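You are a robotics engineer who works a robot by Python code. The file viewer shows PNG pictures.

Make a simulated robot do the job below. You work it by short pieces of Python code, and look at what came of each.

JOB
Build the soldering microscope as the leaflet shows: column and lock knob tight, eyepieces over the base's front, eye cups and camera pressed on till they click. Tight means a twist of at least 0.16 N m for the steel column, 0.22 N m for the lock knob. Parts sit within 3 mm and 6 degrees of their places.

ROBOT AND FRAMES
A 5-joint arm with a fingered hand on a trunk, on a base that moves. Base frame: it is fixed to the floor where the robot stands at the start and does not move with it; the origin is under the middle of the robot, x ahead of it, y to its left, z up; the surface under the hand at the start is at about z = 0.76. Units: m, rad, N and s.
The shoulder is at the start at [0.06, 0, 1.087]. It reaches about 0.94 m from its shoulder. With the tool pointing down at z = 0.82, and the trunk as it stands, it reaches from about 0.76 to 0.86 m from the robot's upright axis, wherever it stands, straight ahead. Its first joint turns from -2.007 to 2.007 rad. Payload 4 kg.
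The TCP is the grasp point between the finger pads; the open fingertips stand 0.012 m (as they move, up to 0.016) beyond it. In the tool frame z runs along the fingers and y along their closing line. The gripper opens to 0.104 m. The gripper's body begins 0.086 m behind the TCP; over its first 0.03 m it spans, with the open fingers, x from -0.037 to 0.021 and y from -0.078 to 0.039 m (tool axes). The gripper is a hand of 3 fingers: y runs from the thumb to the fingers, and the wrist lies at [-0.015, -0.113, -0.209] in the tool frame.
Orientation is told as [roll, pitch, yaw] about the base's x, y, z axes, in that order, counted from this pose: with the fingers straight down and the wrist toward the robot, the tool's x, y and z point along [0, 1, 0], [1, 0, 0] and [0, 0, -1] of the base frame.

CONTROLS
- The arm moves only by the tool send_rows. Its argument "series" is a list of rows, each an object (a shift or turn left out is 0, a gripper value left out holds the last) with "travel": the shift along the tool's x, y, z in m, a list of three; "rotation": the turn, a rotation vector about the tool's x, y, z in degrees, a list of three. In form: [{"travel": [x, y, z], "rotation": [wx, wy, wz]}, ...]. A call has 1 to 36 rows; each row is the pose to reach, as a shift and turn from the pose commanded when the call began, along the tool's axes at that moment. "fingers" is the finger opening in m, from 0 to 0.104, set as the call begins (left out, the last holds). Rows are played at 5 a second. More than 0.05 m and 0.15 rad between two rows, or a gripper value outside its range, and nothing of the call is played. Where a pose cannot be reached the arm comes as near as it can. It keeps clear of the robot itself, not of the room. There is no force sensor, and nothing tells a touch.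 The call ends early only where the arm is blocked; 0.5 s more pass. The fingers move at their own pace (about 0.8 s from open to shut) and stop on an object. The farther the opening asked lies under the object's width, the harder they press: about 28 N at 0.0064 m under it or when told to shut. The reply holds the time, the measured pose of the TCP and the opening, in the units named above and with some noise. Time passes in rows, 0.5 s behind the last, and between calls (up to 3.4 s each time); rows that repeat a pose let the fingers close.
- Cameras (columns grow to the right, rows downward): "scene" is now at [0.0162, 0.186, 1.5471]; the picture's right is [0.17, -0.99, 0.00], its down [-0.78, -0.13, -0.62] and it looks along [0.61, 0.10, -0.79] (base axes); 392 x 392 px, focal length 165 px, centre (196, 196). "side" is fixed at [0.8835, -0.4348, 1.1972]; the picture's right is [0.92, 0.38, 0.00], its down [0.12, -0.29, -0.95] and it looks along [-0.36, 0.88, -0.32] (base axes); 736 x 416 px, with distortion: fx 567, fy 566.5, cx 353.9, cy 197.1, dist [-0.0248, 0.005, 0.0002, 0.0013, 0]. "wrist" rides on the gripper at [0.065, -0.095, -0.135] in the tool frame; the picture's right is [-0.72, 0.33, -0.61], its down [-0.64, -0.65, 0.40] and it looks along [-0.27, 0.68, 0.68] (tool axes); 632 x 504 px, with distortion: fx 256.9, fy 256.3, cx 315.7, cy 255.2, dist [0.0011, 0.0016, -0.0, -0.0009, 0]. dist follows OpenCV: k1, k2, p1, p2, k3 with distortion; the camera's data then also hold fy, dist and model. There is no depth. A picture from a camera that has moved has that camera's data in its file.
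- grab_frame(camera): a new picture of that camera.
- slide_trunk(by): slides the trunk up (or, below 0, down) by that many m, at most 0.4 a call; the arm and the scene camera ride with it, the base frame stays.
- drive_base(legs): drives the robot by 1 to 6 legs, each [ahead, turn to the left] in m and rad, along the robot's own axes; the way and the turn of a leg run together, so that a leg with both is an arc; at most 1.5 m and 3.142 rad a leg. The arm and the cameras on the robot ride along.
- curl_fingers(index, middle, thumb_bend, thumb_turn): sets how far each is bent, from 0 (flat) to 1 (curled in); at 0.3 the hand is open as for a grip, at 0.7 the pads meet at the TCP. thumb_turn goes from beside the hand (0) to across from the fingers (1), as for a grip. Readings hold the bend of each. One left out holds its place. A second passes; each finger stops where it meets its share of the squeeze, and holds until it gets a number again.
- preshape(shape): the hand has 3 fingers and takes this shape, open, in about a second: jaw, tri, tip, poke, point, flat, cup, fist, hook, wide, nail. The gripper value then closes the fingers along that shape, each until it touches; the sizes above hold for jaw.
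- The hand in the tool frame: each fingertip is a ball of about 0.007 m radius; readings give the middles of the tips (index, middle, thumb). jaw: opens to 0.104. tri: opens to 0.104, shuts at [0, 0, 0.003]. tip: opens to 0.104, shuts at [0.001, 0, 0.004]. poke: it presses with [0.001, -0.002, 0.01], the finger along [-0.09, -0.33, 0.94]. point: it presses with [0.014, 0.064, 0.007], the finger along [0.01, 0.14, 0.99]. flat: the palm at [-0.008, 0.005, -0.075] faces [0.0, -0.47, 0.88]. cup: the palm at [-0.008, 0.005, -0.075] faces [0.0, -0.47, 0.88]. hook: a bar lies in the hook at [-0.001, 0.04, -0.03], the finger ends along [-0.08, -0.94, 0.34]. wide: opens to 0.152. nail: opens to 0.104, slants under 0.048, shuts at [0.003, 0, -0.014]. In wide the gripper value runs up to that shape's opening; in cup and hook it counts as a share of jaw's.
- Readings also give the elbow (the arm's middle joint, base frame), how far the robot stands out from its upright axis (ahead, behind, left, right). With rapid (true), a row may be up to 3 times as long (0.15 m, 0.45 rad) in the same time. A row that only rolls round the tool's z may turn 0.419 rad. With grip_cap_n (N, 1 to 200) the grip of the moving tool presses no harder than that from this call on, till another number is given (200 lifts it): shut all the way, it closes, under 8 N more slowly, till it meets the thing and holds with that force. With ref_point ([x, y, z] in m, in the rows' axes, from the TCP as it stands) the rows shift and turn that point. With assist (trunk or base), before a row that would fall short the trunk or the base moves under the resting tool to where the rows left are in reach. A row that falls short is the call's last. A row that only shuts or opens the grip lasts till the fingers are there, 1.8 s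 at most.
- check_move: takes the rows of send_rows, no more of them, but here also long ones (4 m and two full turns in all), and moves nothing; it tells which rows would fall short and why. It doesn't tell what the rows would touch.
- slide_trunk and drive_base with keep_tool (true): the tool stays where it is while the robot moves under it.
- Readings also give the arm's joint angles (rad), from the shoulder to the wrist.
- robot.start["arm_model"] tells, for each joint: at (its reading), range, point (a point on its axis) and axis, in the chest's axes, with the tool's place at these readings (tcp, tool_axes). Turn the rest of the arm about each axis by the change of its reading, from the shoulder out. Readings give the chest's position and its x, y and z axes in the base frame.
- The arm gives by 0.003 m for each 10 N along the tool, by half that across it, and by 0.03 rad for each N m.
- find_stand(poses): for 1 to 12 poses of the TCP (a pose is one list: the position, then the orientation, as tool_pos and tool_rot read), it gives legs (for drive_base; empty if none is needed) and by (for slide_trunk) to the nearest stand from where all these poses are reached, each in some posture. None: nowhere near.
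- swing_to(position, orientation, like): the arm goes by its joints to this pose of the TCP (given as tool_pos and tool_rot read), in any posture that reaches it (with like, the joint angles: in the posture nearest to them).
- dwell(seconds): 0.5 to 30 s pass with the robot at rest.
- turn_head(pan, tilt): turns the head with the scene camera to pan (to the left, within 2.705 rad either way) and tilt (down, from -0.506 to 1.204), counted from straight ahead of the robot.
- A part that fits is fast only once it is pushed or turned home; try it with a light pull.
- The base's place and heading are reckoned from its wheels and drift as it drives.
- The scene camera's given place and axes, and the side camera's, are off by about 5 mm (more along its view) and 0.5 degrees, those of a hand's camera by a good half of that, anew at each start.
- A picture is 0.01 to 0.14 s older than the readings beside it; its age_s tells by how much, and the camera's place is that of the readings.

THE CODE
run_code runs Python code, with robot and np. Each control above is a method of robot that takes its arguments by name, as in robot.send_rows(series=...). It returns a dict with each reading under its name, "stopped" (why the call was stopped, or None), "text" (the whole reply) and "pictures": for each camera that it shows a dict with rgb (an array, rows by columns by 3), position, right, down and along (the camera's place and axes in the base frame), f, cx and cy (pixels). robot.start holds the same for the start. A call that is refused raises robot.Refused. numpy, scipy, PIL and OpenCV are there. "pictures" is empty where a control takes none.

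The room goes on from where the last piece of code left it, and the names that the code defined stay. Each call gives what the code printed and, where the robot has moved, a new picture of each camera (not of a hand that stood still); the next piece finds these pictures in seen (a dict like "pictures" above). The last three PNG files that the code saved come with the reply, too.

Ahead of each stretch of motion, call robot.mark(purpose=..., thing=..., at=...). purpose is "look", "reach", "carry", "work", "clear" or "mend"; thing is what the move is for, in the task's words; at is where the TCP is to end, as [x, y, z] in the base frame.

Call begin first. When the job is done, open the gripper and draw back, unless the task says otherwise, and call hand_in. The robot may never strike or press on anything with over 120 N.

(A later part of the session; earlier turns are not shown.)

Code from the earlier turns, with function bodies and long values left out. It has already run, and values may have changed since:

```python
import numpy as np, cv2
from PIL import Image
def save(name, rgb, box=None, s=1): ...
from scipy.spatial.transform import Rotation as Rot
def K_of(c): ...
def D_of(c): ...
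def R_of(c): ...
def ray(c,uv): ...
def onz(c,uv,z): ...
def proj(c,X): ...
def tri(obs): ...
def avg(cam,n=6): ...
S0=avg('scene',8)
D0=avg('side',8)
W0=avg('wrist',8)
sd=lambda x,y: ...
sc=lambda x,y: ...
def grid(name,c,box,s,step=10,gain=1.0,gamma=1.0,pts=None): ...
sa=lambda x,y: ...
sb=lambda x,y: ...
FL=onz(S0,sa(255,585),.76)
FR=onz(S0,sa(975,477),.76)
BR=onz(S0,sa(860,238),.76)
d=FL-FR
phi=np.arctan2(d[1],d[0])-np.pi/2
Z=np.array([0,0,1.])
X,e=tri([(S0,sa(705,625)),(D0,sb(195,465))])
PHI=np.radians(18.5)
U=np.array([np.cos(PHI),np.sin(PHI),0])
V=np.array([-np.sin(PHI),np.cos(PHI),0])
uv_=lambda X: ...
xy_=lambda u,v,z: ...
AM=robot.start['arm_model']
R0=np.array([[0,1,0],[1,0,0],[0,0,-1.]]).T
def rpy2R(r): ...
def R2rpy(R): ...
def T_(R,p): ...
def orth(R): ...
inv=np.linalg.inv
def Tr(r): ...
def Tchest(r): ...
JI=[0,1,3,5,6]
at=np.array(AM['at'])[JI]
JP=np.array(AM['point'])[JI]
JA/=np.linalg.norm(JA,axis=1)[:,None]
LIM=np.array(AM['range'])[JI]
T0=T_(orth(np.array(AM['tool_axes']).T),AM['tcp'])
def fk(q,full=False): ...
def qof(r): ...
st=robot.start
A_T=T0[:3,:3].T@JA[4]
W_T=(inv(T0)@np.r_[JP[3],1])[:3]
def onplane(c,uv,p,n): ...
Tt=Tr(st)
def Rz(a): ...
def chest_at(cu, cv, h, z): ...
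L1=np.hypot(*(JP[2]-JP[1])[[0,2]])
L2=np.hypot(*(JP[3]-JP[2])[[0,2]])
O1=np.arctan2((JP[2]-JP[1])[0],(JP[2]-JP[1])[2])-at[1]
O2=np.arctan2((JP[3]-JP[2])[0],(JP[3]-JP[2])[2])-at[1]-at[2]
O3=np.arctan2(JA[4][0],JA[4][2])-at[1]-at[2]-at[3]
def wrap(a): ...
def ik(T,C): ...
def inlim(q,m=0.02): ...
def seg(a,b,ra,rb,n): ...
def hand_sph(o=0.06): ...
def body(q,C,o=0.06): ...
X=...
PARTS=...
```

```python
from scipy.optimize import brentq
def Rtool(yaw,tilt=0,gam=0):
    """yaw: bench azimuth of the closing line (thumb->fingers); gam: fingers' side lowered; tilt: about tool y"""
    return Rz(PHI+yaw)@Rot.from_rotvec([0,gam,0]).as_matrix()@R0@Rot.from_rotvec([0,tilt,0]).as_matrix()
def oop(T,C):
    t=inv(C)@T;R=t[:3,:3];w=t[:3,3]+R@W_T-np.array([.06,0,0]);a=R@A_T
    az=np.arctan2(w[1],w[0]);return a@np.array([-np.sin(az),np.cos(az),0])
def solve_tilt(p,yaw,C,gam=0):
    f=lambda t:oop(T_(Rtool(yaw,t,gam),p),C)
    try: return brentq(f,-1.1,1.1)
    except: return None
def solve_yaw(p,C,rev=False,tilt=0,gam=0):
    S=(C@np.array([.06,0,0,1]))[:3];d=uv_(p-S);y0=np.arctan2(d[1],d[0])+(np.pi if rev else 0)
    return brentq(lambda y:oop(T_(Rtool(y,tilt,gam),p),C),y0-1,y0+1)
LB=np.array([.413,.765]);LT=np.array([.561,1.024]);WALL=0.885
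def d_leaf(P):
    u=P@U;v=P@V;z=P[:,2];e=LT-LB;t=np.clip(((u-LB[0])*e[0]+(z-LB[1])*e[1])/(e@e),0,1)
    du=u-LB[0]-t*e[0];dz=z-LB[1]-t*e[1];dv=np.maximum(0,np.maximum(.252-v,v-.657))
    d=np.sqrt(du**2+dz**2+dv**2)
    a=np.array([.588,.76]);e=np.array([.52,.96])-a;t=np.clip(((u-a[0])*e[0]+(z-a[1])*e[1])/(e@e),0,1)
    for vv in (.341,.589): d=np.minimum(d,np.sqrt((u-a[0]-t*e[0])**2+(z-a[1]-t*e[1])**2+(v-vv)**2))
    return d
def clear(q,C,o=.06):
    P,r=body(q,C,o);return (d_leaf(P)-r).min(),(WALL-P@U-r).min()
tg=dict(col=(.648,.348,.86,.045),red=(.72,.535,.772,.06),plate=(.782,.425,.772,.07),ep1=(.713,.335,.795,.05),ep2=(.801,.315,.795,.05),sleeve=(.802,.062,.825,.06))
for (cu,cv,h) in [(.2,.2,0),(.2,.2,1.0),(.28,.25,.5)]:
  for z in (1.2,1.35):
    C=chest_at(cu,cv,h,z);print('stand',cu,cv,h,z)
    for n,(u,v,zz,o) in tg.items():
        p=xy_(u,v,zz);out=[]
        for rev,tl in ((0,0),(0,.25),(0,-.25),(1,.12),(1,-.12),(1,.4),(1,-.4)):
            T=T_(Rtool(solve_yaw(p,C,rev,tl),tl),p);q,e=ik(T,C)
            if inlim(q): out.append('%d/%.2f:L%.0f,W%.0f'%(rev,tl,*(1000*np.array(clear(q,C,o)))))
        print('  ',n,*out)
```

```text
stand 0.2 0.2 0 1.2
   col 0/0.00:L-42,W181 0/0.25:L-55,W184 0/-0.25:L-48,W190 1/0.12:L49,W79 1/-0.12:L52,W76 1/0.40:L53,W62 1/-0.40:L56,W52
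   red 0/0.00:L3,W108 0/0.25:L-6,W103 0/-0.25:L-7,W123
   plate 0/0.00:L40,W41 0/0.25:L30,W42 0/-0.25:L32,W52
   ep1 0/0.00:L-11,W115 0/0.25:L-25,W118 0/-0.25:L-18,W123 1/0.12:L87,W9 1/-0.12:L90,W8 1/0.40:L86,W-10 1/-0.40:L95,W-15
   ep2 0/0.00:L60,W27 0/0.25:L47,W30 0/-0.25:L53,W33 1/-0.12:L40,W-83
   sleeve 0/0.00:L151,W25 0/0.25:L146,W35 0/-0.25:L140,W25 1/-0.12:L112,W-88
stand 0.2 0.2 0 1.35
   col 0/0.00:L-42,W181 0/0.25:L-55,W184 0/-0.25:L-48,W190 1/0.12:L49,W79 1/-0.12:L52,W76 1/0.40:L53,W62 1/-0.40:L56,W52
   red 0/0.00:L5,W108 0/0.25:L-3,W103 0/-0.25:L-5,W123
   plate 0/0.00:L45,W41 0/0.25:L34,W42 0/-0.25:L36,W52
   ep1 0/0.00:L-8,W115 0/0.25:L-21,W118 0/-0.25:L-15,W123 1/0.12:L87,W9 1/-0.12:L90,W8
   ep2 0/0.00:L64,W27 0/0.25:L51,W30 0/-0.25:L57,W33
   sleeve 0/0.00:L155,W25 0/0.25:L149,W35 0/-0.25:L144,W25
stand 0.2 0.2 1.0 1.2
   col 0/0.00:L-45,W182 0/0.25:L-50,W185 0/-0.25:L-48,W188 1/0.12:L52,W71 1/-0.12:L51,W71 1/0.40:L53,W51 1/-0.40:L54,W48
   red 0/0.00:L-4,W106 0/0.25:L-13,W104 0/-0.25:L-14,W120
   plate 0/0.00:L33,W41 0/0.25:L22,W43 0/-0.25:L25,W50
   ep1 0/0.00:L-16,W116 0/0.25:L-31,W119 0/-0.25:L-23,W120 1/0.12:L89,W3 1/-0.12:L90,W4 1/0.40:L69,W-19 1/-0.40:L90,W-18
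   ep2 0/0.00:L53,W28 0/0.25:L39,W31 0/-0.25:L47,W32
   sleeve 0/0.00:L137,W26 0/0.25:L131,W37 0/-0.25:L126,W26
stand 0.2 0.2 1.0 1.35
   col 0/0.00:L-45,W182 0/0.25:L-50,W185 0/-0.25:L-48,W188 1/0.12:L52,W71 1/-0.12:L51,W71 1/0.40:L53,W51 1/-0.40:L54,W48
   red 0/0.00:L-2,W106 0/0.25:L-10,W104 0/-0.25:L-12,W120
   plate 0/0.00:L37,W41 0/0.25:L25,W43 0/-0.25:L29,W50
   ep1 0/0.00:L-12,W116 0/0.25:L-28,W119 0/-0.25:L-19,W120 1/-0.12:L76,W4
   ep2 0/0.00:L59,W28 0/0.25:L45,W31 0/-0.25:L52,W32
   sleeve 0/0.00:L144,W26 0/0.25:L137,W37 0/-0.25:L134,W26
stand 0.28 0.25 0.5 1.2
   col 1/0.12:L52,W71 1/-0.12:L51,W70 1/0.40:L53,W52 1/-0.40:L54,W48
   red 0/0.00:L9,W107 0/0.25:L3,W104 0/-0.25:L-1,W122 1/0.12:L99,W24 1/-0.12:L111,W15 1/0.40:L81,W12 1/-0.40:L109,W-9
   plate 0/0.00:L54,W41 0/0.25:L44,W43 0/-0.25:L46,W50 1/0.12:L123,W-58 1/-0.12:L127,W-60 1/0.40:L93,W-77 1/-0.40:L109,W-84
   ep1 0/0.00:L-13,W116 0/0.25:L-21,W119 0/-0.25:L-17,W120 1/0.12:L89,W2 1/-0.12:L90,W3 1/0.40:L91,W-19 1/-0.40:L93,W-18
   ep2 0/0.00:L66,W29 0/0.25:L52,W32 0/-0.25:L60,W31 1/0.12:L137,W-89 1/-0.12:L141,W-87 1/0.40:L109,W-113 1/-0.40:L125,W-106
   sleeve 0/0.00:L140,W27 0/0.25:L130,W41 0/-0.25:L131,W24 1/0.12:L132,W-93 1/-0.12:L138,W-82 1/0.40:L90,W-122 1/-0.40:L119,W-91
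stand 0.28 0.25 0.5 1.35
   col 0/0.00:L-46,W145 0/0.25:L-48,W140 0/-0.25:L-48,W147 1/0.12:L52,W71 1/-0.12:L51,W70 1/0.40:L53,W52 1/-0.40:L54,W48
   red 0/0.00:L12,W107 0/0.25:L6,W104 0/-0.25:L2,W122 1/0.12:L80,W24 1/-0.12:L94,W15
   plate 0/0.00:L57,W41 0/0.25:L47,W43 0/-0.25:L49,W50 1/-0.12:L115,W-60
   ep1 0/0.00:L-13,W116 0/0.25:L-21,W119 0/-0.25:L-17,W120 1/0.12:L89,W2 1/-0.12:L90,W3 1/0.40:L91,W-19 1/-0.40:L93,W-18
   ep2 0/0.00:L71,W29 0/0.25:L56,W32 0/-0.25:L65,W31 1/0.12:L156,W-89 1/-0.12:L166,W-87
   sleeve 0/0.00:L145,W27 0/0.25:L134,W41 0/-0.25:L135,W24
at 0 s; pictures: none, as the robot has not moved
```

```python
Tw=inv(Tr(st))@T_(orth(R_of(W0).T),W0['position']);print(Tw)
def camat(T,Tc=None):
    t=T@(Tw if Tc is None else Tc);c=dict(W0);c['position']=t[:3,3];c['right'],c['down'],c['along']=t[:3,0],t[:3,1],t[:3,2];return c
C0=Tchest(st)
LC=np.array([xy_(.561,.657,1.024),xy_(.561,.252,1.024),xy_(.413,.252,.765),xy_(.413,.657,.765)])
for az,r,z,gam in [(60,.48,1.02,0),(55,.5,1.0,0),(50,.48,1.0,0),(60,.55,1.0,0),(66,.55,1.0,-.2),(50,.5,1.05,0.1),(45,.48,1.02,0)]:
    S=uv_((C0@np.array([.06,0,0,1]))[:3]);a=np.radians(az)
    p=xy_(S[0]+r*np.cos(a),S[1]+r*np.sin(a),z);T=T_(Rtool(solve_yaw(p,C0,gam=gam),0,gam),p);q,e=ik(T,C0)
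    print(az,r,z,gam,q,np.round(clear(q,C0,.104),3),np.round(proj(camat(T),LC)).tolist())
```

```text
[[-0.7192 -0.6401 -0.2703  0.0653]
 [ 0.3249 -0.6537  0.6835 -0.0945]
 [-0.6141  0.4038  0.6781 -0.1329]
 [ 0.      0.      0.      1.    ]]
60 0.48 1.02 0 [-1.3386  0.0839  2.1599  0.252   0.    ] [0.184 0.534] [[420.0, 169.0], [532.0, 465.0], [276.0, 467.0], [269.0, 220.0]]
55 0.5 1.0 0 [-1.2526  0.1705  2.1173  0.2079  0.    ] [0.13  0.484] [[402.0, 131.0], [533.0, 444.0], [259.0, 465.0], [241.0, 199.0]]
50 0.48 1.0 0 [-1.164   0.1195  2.1835  0.1927  0.    ] [0.108 0.459] [[372.0, 89.0], [500.0, 377.0], [246.0, 424.0], [213.0, 172.0]]
60 0.55 1.0 0 [-1.3426  0.2963  1.9429  0.2565  0.    ] [0.144 0.5  ] [[431.0, 182.0], [589.0, 583.0], [258.0, 547.0], [258.0, 237.0]]
66 0.55 1.0 -0.2 [-1.4473  0.2467  2.1063 -0.0574 -0.    ] [0.199 0.559] [[432.0, 243.0], [672.0, 679.0], [279.0, 680.0], [270.0, 290.0]]
50 0.5 1.05 0.1 [-1.1653  0.1363  1.9663  0.4931  0.    ] [0.119 0.444] [[362.0, 102.0], [455.0, 397.0], [234.0, 416.0], [212.0, 178.0]]
45 0.48 1.02 0 [-1.0768  0.0839  2.1599  0.252   0.    ] [0.086 0.426] [[327.0, 62.0], [451.0, 341.0], [219.0, 405.0], [172.0, 157.0]]
at 0 s; pictures: none, as the robot has not moved
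```

```python
mask=np.zeros((504,632),np.uint8)
poly=np.array([(495,830),(495,770),(545,715),(625,660),(660,570),(630,500),(690,435),(790,378),(960,405),(1200,450),(1264,500),(1264,1008),(1100,1008),(900,730),(830,680),(700,750),(620,805),(540,835)])/2
cv2.fillPoly(mask,[poly.astype(np.int32)],1)
g=np.array([[LC[0]+(LC[1]-LC[0])*a+(LC[3]-LC[0])*b for a in np.linspace(0.02,.98,7)] for b in np.linspace(0.12,.98,6)])
res=[]
for az in range(20,65,5):
  for r in (.35,.4,.45,.5,.55,.6):
    for z in (1.0,1.05,1.1,1.15,1.2,1.25):
      for gam in (-.4,-.2,0,.2,.4,.645):
        a=np.radians(az);p=xy_(S[0]+r*np.cos(a),S[1]+r*np.sin(a),z)
        T=T_(Rtool(solve_yaw(p,C0,gam=gam),0,gam),p);q,e=ik(T,C0)
        if not inlim(q): continue
        px=proj(camat(T),g.reshape(-1,3))
        ok=(px[:,0]>2)&(px[:,0]<630)&(px[:,1]>2)&(px[:,1]<502)
        if not ok.all() or mask[px[:,1].astype(int),px[:,0].astype(int)].any(): continue
        cl=clear(q,C0,.104)[0]
        if cl<.04: continue
        px=px.reshape(6,7,2);J=np.stack([np.diff(px,axis=1)[:-1]/(.405*.16),np.diff(px,axis=0)[:,:-1]/(.298*.172)],-1)
        sv=np.linalg.svd(J.reshape(-1,2,2),compute_uv=False)[:,1]
        res.append((sv.mean(),sv.min(),az,r,z,gam,cl))
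res.sort(reverse=True)
for x in res[:15]: print(np.round(x,2))
```

```text
[653.58 488.56  35.     0.45   1.05  -0.4    0.09]
[650.21 523.31  35.     0.5    1.1   -0.2    0.09]
[637.34 559.24  30.     0.4    1.05  -0.2    0.11]
[634.46 512.84  35.     0.45   1.05  -0.2    0.08]
[626.63 479.76  35.     0.45   1.1   -0.4    0.12]
[615.57 498.43  30.     0.5    1.1    0.     0.07]
[602.03 493.09  35.     0.5    1.15  -0.2    0.13]
[589.47 484.31  35.     0.45   1.1   -0.2    0.11]
[583.91 448.58  35.     0.6    1.15   0.     0.12]
[577.39 475.57  30.     0.45   1.1    0.     0.09]
[574.62 448.    35.     0.5    1.1    0.     0.08]
[560.35 465.92  35.     0.5    1.2   -0.2    0.18]
[557.74 414.8   40.     0.6    1.15   0.     0.12]
[555.53 458.72  30.     0.5    1.15   0.     0.12]
[551.2  431.9   35.     0.55   1.15   0.     0.12]
at 0 s; pictures: none, as the robot has not moved
```

```python
ps=[robot.grab_frame(camera='wrist')['pictures']['wrist'] for i in range(8)]
print(np.array([np.r_[p['position'],p['along'],p['right']] for p in ps]))
ps=[robot.grab_frame(camera='scene')['pictures']['scene'] for i in range(3)]
print(np.array([np.r_[p['position'],p['along'],p['right']] for p in ps]))
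print(st['text'])
print([x for x in dir(robot) if not x.startswith('_')])
r=robot.check_move(series=[{'travel':[0.1,0,0],'rotation':[0,0,0]}]);print(r)
r=robot.check_move(series=[{'travel':[0.02,0,0],'rotation':[0,0,0]}]);print(r)
r=robot.check_move(series=[{'travel':[0.0,0,0],'rotation':[0,0,2]},{'travel':[0.0,0,0],'rotation':[0,0,4]},{'travel':[0.0,0,0],'rotation':[0,0,8]}]);print(r)
```

```text
[[ 0.4691  0.0754  1.1534  0.6827 -0.2757 -0.6768  0.3227 -0.7171  0.6177]
 [ 0.4691  0.0754  1.1534  0.6827 -0.2757 -0.6768  0.3227 -0.7171  0.6177]
 [ 0.4691  0.0754  1.1534  0.6827 -0.2757 -0.6768  0.3227 -0.7171  0.6177]
 [ 0.4691  0.0754  1.1534  0.6827 -0.2757 -0.6768  0.3227 -0.7171  0.6177]
 [ 0.4691  0.0754  1.1534  0.6827 -0.2757 -0.6768  0.3227 -0.7171  0.6177]
 [ 0.4691  0.0754  1.1534  0.6827 -0.2757 -0.6768  0.3227 -0.7171  0.6177]
 [ 0.4691  0.0754  1.1534  0.6827 -0.2757 -0.6768  0.3227 -0.7171  0.6177]
 [ 0.4691  0.0754  1.1534  0.6827 -0.2757 -0.6768  0.3227 -0.7171  0.6177]]
[[ 0.0162  0.186   1.5471  0.6068  0.1032 -0.7882  0.1678 -0.9858  0.0001]
 [ 0.0162  0.186   1.5471  0.6068  0.1032 -0.7882  0.1678 -0.9858  0.0001]
 [ 0.0162  0.186   1.5471  0.6068  0.1032 -0.7882  0.1678 -0.9858  0.0001]]
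t: 0.0
tool_pos: [0.5634, 0.0092, 1.0208]
tool_rot: [-0.005, 0.0, -0.003]
opening: 0.1035
shape: jaw
bend: [0.3, 0.3, 0.3, 0.97]
fingertips: [[0.006, 0.0579, 0.0038], [-0.0108, 0.0585, 0.0042], [-0.0004, -0.0586, 0.002]]
joint angles: [0.01, 0.15, 0.0, 2.08, 0.0, 0.264, -0.009]
elbow: [0.1475, -0.0014, 1.415]
trunk travel left (down, up): [-0.6, 0.39]
robot x, y, heading: [-0.0029, -0.0006, -0.001]
stands out: [0.64, 0.286, 0.326, 0.326]
chest position: [-0.0006, -0.0004, 1.0861]
chest axes: [[1.0, 0.0, 0.0], [0.0, 1.0, -0.0001], [0.0, 0.0001, 1.0]]
head pan, tilt: [0.169, 0.908]
['Refused', 'start']
{'stopped': None, 'text': "would fall short: row 1 (row 1: the arm can't take that pose from this posture; short by 0.082 m and 0.017 rad; no clear posture reaches the last pose from here; it does with the tool turned by [0.192, -0.192, 0.0] rad about the base axes; with assist the robot looks for a place from which the rows are in reach)\nfingertips at the last pose, as now bent (base frame): [[0.623, 0.116, 1.016], [0.624, 0.099, 1.015], [0.506, 0.11, 1.017]]", 'would fall short': "row 1 (row 1: the arm can't take that pose from this posture; short by 0.082 m and 0.017 rad; no clear posture reaches the last pose from here; it does with the tool turned by [0.192, -0.192, 0.0] rad about the base axes; with assist the robot looks for a place from which the rows are in reach)", 'fingertips at the last pose, as now bent (base frame)': [[0.623, 0.116, 1.016], [0.624, 0.099, 1.015], [0.506, 0.11, 1.017]], 'pictures': {}}
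{'stopped': None, 'text': 'every row is in reach\nfingertips at the last pose, as now bent (base frame): [[0.622, 0.036, 1.016], [0.623, 0.019, 1.015], [0.505, 0.03, 1.017]]', 'every row is in reach': '', 'fingertips at the last pose, as now bent (base frame)': [[0.622, 0.036, 1.016], [0.623, 0.019, 1.015], [0.505, 0.03, 1.017]], 'pictures': {}}
{'stopped': None, 'text': "would fall short: row 3 (row 3: the arm can't take that pose from this posture; short by 0.003 m and 0.105 rad; no clear posture reaches the last pose from here; with assist the robot looks for a place from which the rows are in reach)\nfingertips at the last pose, as now bent (base frame): [[0.623, 0.007, 1.016], [0.621, -0.01, 1.016], [0.506, 0.018, 1.017]]", 'would fall short': "row 3 (row 3: the arm can't take that pose from this posture; short by 0.003 m and 0.105 rad; no clear posture reaches the last pose from here; with assist the robot looks for a place from which the rows are in reach)", 'fingertips at the last pose, as now bent (base frame)': [[0.623, 0.007, 1.016], [0.621, -0.01, 1.016], [0.506, 0.018, 1.017]], 'pictures': {}}
at 0 s; pictures: scene, wrist, side
```

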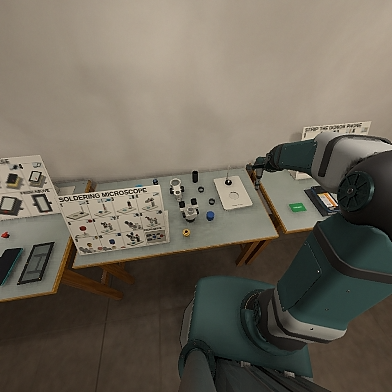

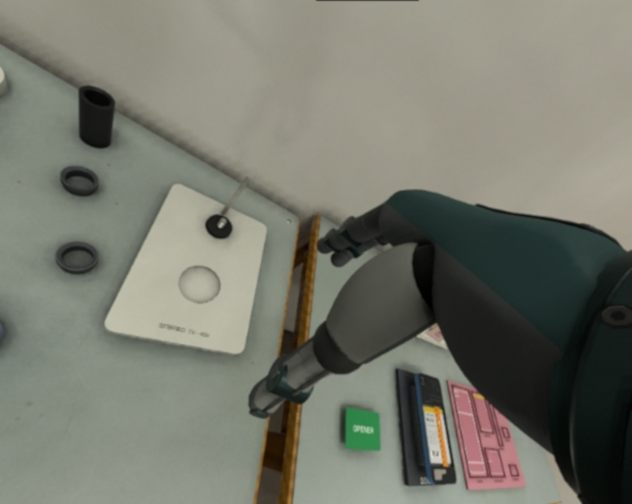

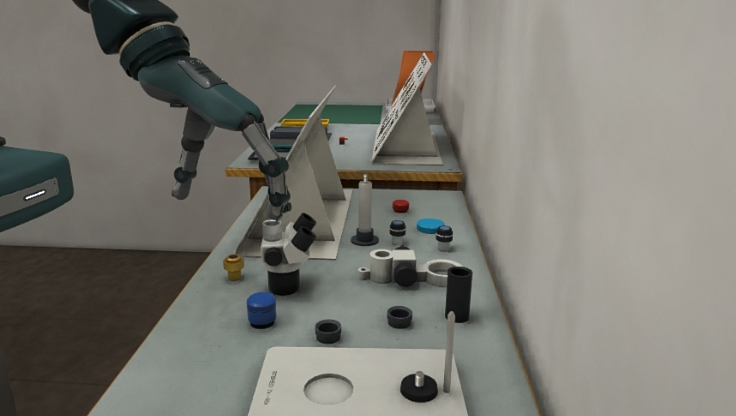

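```python
Tc0=T_(orth(R_of(W0).T),W0['position'])
Rt=T0[:3,:3];Tw=T_(Rt.T@Tc0[:3,:3],[.065,-.095,-.135]);Twi=inv(Tw)
def Tcam(c): return T_(orth(R_of(c).T),c['position'])
def Tnow(c=None):
    if c is None: c=robot.grab_frame(camera='wrist')['pictures']['wrist']
    return Tcam(c)@Twi
last=dict(st);LOG=[]
KEY='fingertips at the last pose, as now bent (base frame)'
def get_cmd():
    tr=np.array([[0,0,0],[1.9003,0,0],[0,1.9006,0],[-1.9004,0.0003,0.0004],[0.0005,-1.9002,-.0003]])
    tp=np.array([robot.check_move(series=[{'travel':t.tolist(),'rotation':[0,0,0]}])[KEY] for t in tr])
    m=tp.mean(1);Rr,_=Rot.align_vectors(m-m.mean(0),tr-tr.mean(0));R=Rr.as_matrix()
    p=(tp-(tr[:,None,:]+np.array(last['fingertips'])[None])@R.T).mean((0,1))
    return T_(R,p)
def pose_s(T):
    R=T[:3,:3];return 'uvz %s rpy %s'%(np.round(uv_(T[:3,3]),4),np.round(np.degrees(Rot.from_matrix(Rz(-PHI)@R@R0.T).as_euler('xyz')),1))
def dT(A,B): return np.linalg.norm(A[:3,3]-B[:3,3]),Rot.from_matrix(A[:3,:3].T@B[:3,:3]).magnitude()
def rows_of(Ts,Tc):
    out=[]
    for T in Ts:
        D=inv(Tc)@T;out.append({'travel':[float(x) for x in D[:3,3]],'rotation':[float(x) for x in np.degrees(Rot.from_matrix(D[:3,:3]).as_rotvec())]})
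    return out
def Cnow():
    x,y,h=last['robot x, y, heading'];return Tchest(last)
def report(r):
    global last
    last=r;LOG.append({k:v for k,v in r.items() if k!='pictures'})
    Tm=Tnow()
    print('t',r['t'],'stopped',r['stopped'],'| meas',pose_s(Tm),'open',r['opening'],'bend',r['bend'],'q',qof(r),'chest',r['chest position'])
    known=('t:','tool_','opening','shape','bend','fingertips','joint','elbow','trunk travel','robot x','stands','chest','head')
    for l in r['text'].split('\n'):
        if not l.startswith(known): print('  >>',l)
    return Tm
def play(Ts,**kw):
    global TC
    Ts=list(Ts)
    while Ts:
        k=len(Ts) if len(Ts)<=36 else int(np.ceil(len(Ts)/np.ceil(len(Ts)/36)))
        part,Ts=Ts[:k],Ts[k:]
        r=robot.send_rows(series=rows_of(part,TC),**kw);kw.pop('fingers',None)
        Tm=report(r);TC=get_cmd()
        print('   cmd',pose_s(TC),'| cmd-want mm %.1f mrad %.1f'%tuple(1000*np.array(dT(TC,part[-1]))),'| meas-cmd uvz mm',np.round(1000*uv_(Tm[:3,3]-TC[:3,3]),1),'rot mrad',np.round(1000*uv_(Rot.from_matrix(Tm[:3,:3]@TC[:3,:3].T).as_rotvec()),1))
        if r['stopped'] or dT(TC,part[-1])[0]>.004: return False
    return True
def resample(dense,v=.04,w=.13,ease=2,end=1.0):
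    """dense: list of poses incl. start. v,w: max step a row; end<1 slows the last part"""
    c=np.array([0]+[max(a/v,b/w) for a,b in (dT(A,B) for A,B in zip(dense,dense[1:]))]).cumsum()+1e-9*np.arange(len(dense))
    Ltot=c[-1]
    for n in range(1,400):
        i=np.arange(n);sp=np.minimum(1,np.minimum((i+1)/(ease+1),(n-i)/(ease/end+1)))
        if sp.sum()>=Ltot: break
    s=np.cumsum(sp)/sp.sum()*Ltot;out=[]
    for x in s:
        j=min(max(np.searchsorted(c,x),1),len(c)-1);t=np.clip((x-c[j-1])/(c[j]-c[j-1]),0,1);out.append(lerp(dense[j-1],dense[j],t))
    return out
def lerp(A,B,t):
    rv=Rot.from_matrix(A[:3,:3].T@B[:3,:3]).as_rotvec();return T_(A[:3,:3]@Rot.from_rotvec(rv*t).as_matrix(),A[:3,3]*(1-t)+B[:3,3]*t)
def qpath(qs,C,n=60): 
    return [C@fk(a+(b-a)*t) for a,b in zip(qs,qs[1:]) for t in np.linspace(0,1,n)[:-1]]+[C@fk(qs[-1])]
def check(Ts,C,o=.06,chk=True):
    out=[]
    for T in Ts:
        q,e=ik(T,C)
        if q is None: print('UNREACH',pose_s(T));return
        out.append(np.r_[clear(q,C,o),abs(e),np.min(np.minimum(q-LIM[:,0],LIM[:,1]-q)),q[2]])
    out=np.array(out);print('rows',len(Ts),'leaflet %.3f wall %.3f oop %.4f limit %.2f q4min %.2f'%(out[:,0].min(),out[:,1].min(),out[:,2].max(),out[:,3].min(),out[:,4].min()))
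    if chk: print(robot.check_move(series=rows_of(Ts[:36],TC))['text'].split('\n')[0])
TC=get_cmd();print(pose_s(TC),pose_s(Tnow()))
C=T_(np.eye(3),[-.0004,-.0003,1.0862])
a=np.radians(31);p=xy_(S[0]+.5*np.cos(a),S[1]+.5*np.sin(a),1.095);T1=T_(Rtool(solve_yaw(p,C,gam=-.08),0,-.08),p)
path=resample(qpath([ik(TC,C)[0],ik(T1,C)[0]],C));check(path,C,.104)
robot.mark(purpose='look',thing='leaflet',at=p.tolist())
play(path)
W1=avg('wrist',10);D1=avg('side',4);S1=avg('scene',4)
def rectify(c,name,s=3000):
    W,H=int(.405*s),int(.298*s);a,b=np.meshgrid(np.linspace(-.04,1.04,W),np.linspace(-.04,1.04,H))
    X=LC[0]+a[...,None]*(LC[1]-LC[0])+b[...,None]*(LC[3]-LC[0]);m=proj(c,X.reshape(-1,3)).reshape(H,W,2).astype(np.float32)
    im=cv2.remap(c['rgb'].astype(np.float32),m[...,0],m[...,1],cv2.INTER_LANCZOS4)
    im=np.clip(im*255/np.percentile(im,99),0,255);Image.fromarray(im.astype(np.uint8)).save(name);return im
_=rectify(W1,'a.png')
```

```text
Traceback (most recent call last):
  File "code11", line 69, in <module>
    TC=get_cmd();print(pose_s(TC),pose_s(Tnow()))
  File "code11", line 12, in get_cmd
    tp=np.array([robot.check_move(series=[{'travel':t.tolist(),'rotation':[0,0,0]}])[KEY] for t in tr])
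                 ~~~~~~~~~~~~~~~~^^^^^^^^^^^^^^^^^^^^^^^^^^^^^^^^^^^^^^^^^^^^^^^^^^^
Refused: 1.9003 is not a number from -1.5 to 1.5
at 0 s; pictures: scene, wrist, side
```

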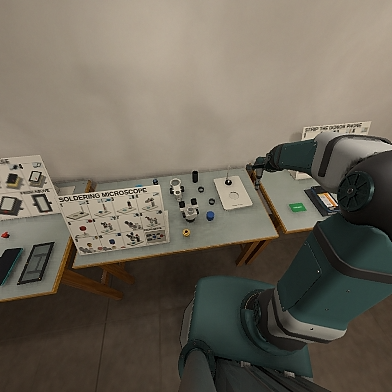

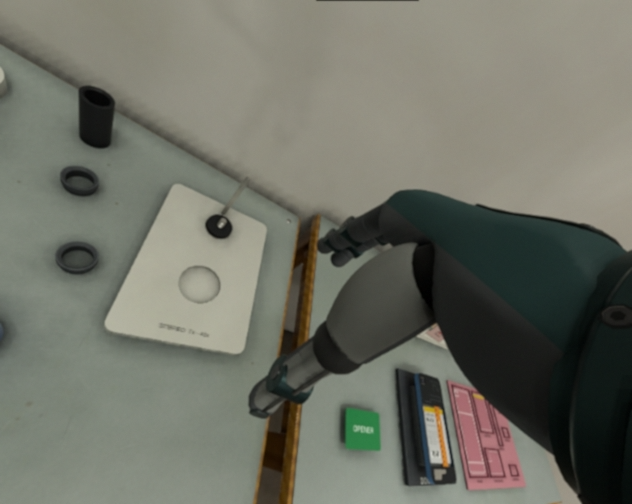

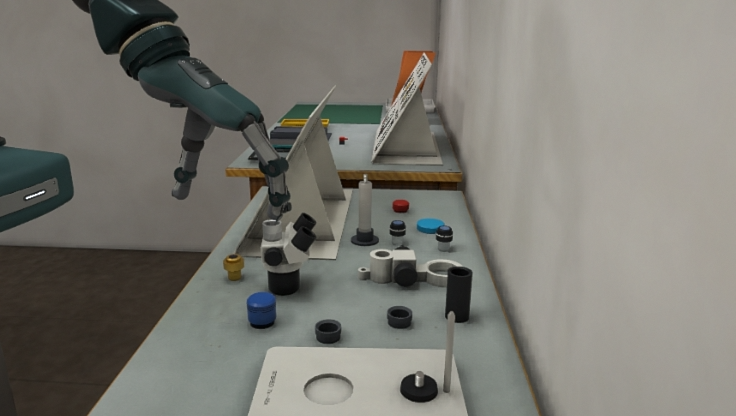

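```python
def get_cmd():
    tr=np.array([[0,0,0],[1.4003,0,0],[0,1.4006,0],[-1.4004,0.0003,0.0004],[0.0005,-1.4002,-.0003]])
    tp=np.array([robot.check_move(series=[{'travel':t.tolist(),'rotation':[0,0,0]}])[KEY] for t in tr])
    m=tp.mean(1);Rr,_=Rot.align_vectors(m-m.mean(0),tr-tr.mean(0));R=Rr.as_matrix()
    p=(tp-(tr[:,None,:]+np.array(last['fingertips'])[None])@R.T).mean((0,1))
    return T_(R,p)
import time
t0=time.time();TC=get_cmd();print(time.time()-t0,pose_s(TC),pose_s(Tnow()))
C=T_(np.eye(3),[-.0004,-.0003,1.0862])
a=np.radians(31);p=xy_(S[0]+.5*np.cos(a),S[1]+.5*np.sin(a),1.095);T1=T_(Rtool(solve_yaw(p,C,gam=-.08),0,-.08),p)
path=resample(qpath([ik(TC,C)[0],ik(T1,C)[0]],C));check(path,C,.104)
assert dT(TC,Tnow())[0]<.004
robot.mark(purpose='look',thing='leaflet',at=p.tolist())
play(path)
W1=avg('wrist',10);D1=avg('side',4);S1=avg('scene',4)
def rectify(c,name,s=3000):
    W,H=int(.405*s),int(.298*s);a,b=np.meshgrid(np.linspace(-.04,1.04,W),np.linspace(-.04,1.04,H))
    X=LC[0]+a[...,None]*(LC[1]-LC[0])+b[...,None]*(LC[3]-LC[0]);m=proj(c,X.reshape(-1,3)).reshape(H,W,2).astype(np.float32)
    im=cv2.remap(c['rgb'].astype(np.float32),m[...,0],m[...,1],cv2.INTER_LANCZOS4)
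    im=np.clip(im*255/np.percentile(im,99),0,255);Image.fromarray(im.astype(np.uint8)).save(name);return im
_=rectify(W1,'a.png')
```

```text
3.5753650665283203 uvz [ 0.5383 -0.1696  1.0198] rpy [ -0.3   0.  -18.7] uvz [ 0.5377 -0.17    1.0187] rpy [ -0.3   0.  -18.7]
rows 13 leaflet 0.060 wall 0.256 oop 0.0002 limit 0.32 q4min 2.05
every row is in reach
t 3.1 stopped None | meas uvz [0.4845 0.2382 1.0935] rpy [ 0.  -4.7 29.3] open 0.1035 bend [0.3, 0.3, 0.3, 0.97] q [-0.834  0.002  2.058  0.356  0.002] chest [-0.0006, -0.0004, 1.0861]
   cmd uvz [0.4847 0.2382 1.0951] rpy [-0.  -4.6 29.3] | cmd-want mm 0.1 mrad 0.2 | meas-cmd uvz mm [-0.2  0.1 -1.6] rot mrad [ 1.4 -0.6  0.2]
at 3 s; pictures: scene, wrist, side, a.png
```

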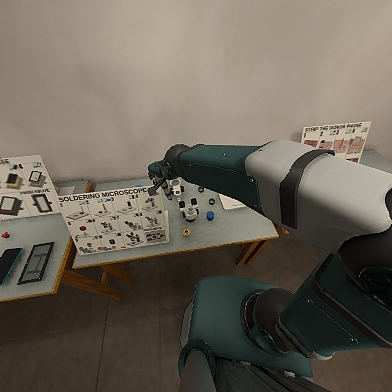

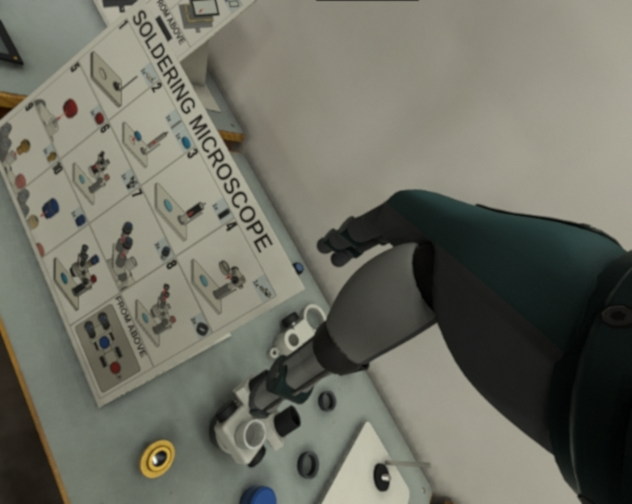

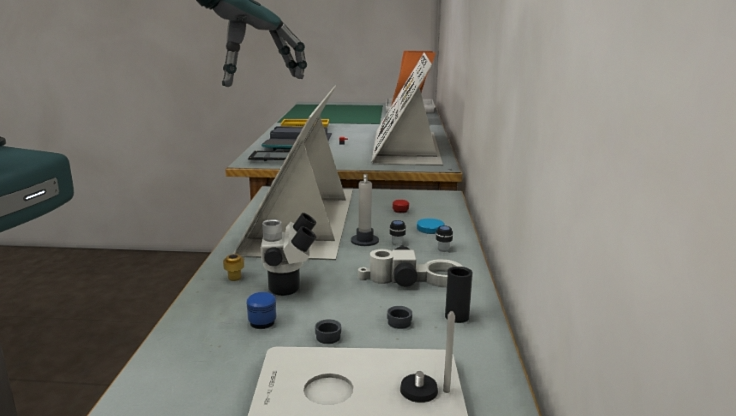

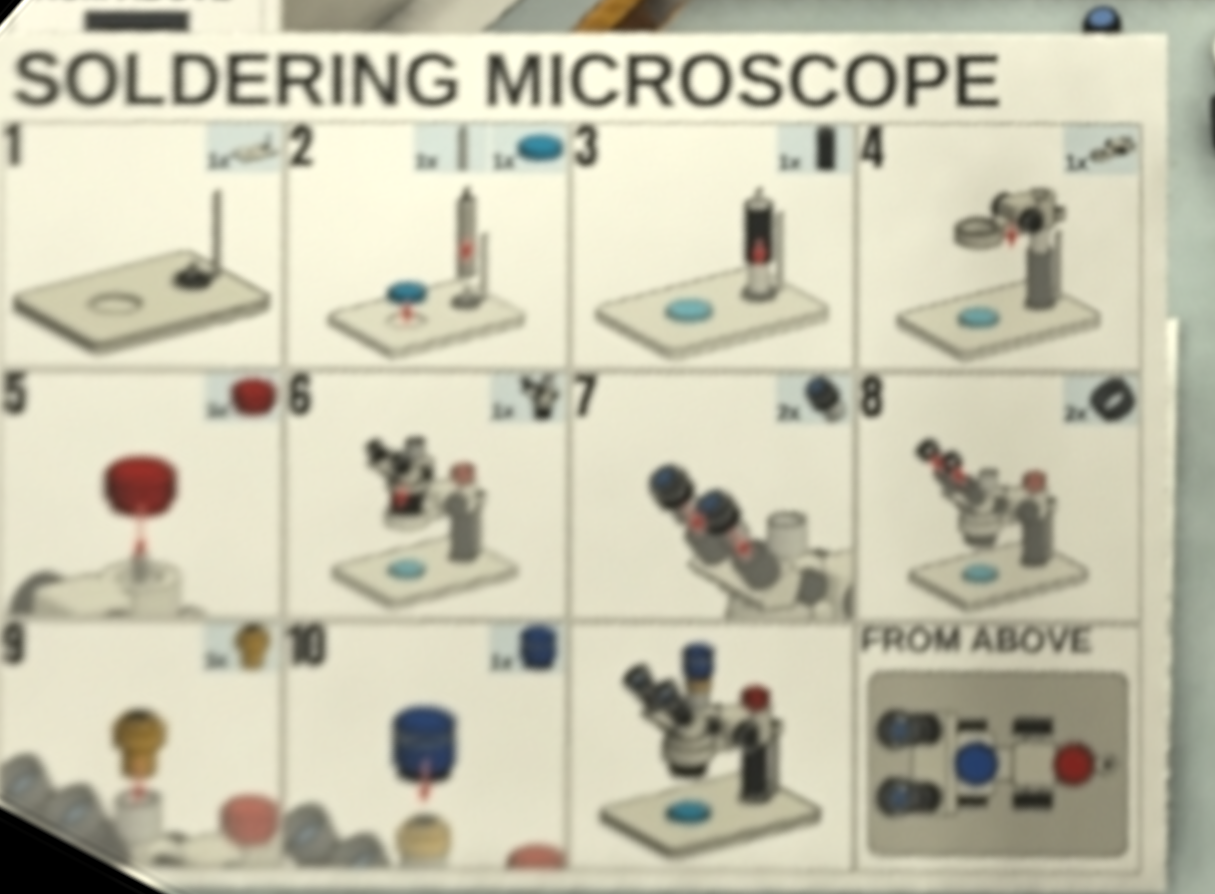

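```python
D1=avg('side',16)
grid('a.png',D1,(340,165,490,330),7,10,gamma=0.75)
grid('b.png',D1,(210,200,350,350),7,10,gamma=0.75)
grid('c.png',W1,(130,290,440,504),4.4,10,gamma=0.75)
```

```text
at 3 s; pictures: a.png, b.png, c.png
```

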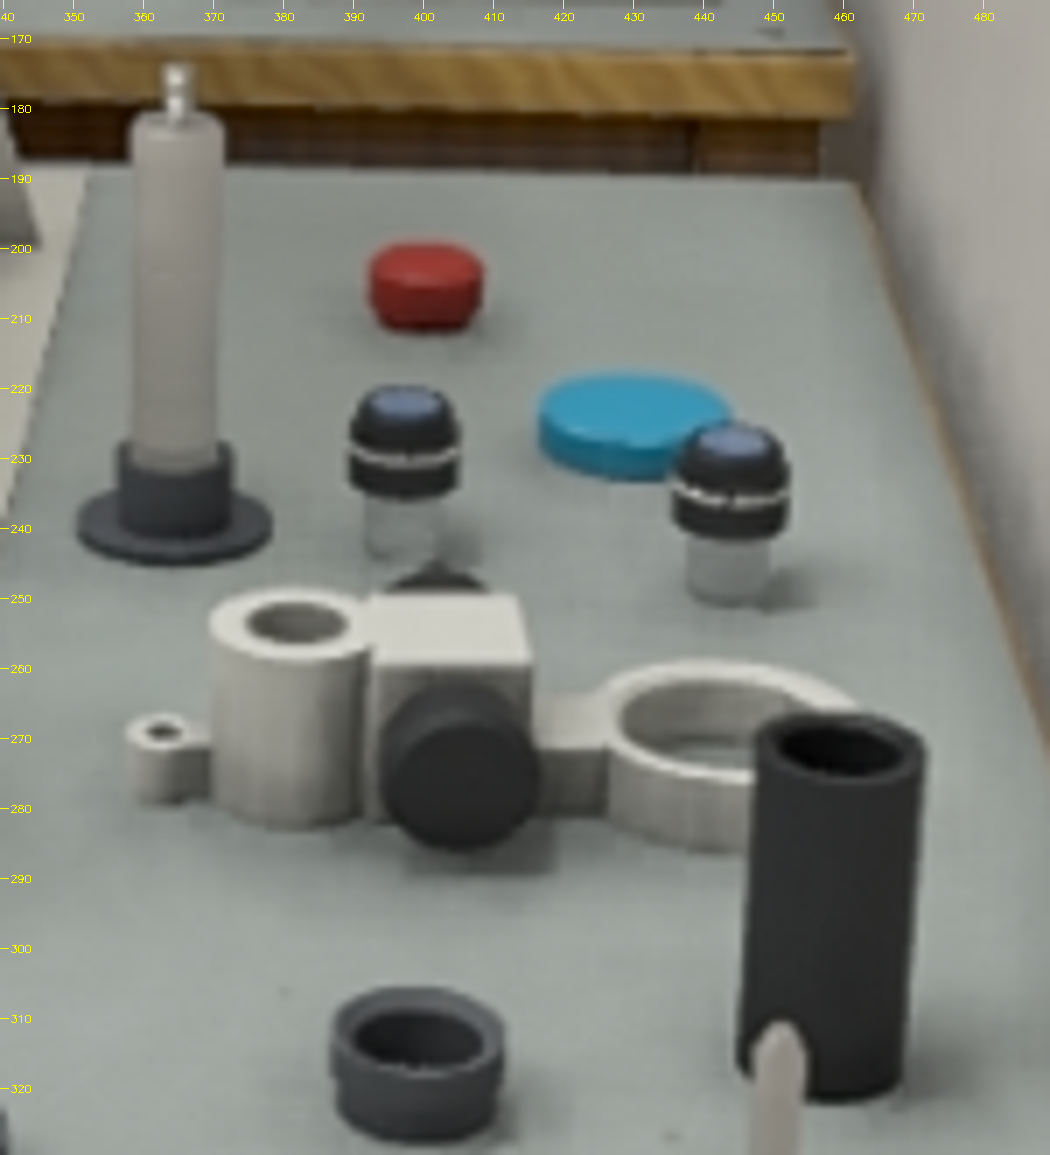

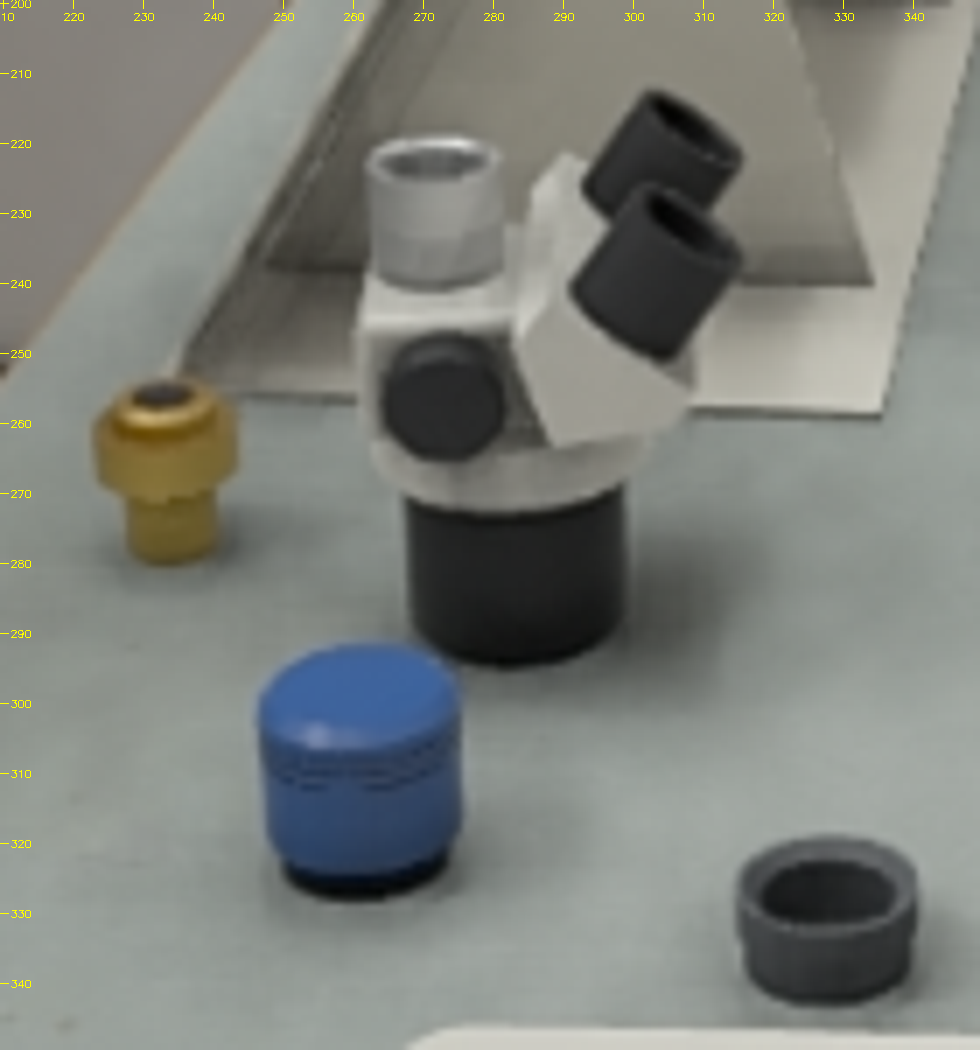

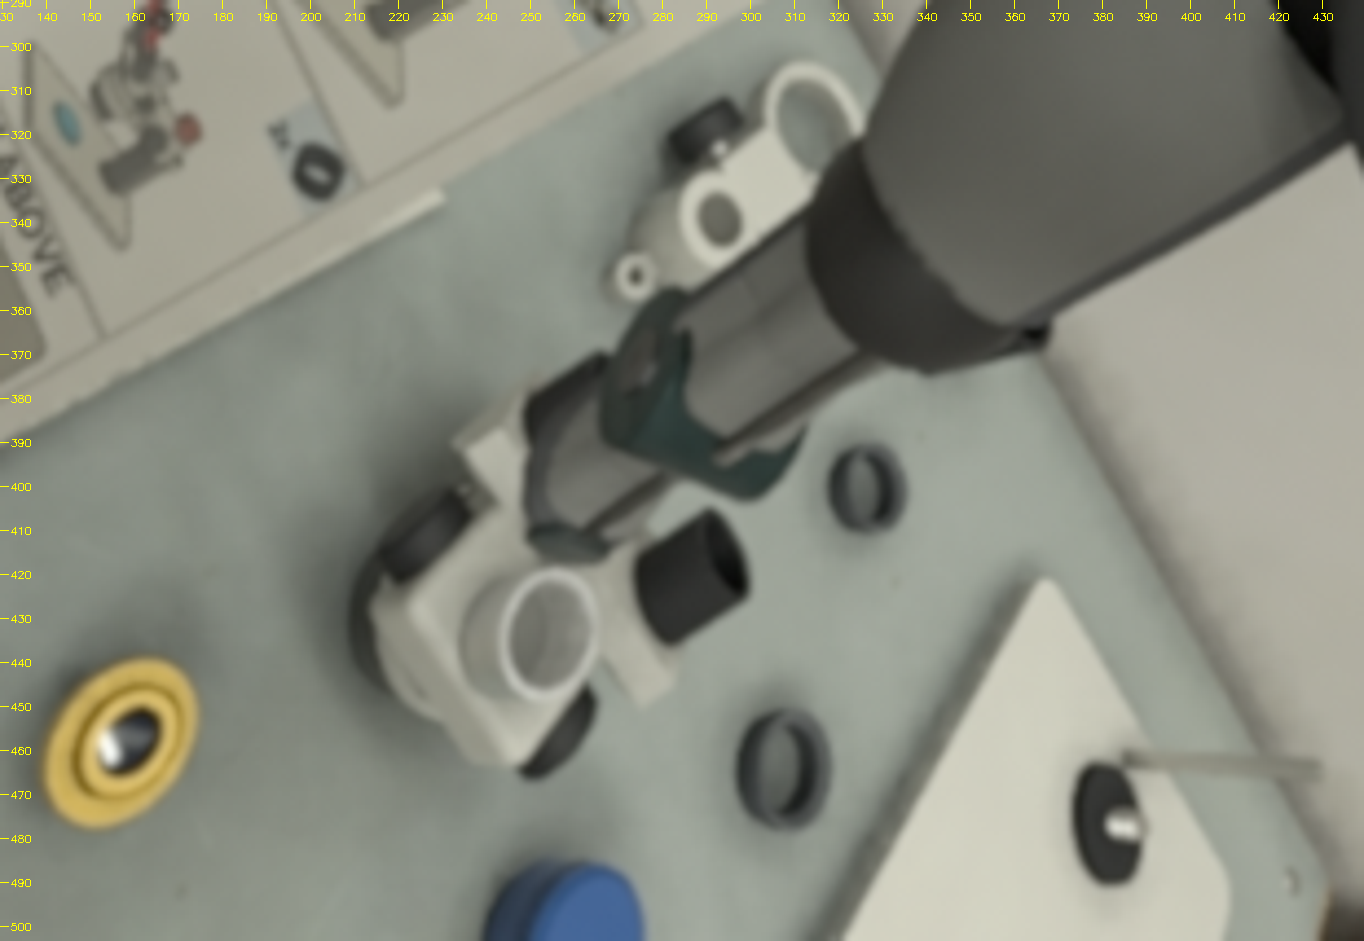

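```python
grid('a.png',D1,(240,290,500,416),5.5,10,gamma=0.75)
grid('b.png',W0,(40,70,310,370),4,10,gamma=0.75)
grid('c.png',S0,(145,160,260,245),11,10,gamma=0.75)
```

```text
at 3 s; pictures: a.png, b.png, c.png
```

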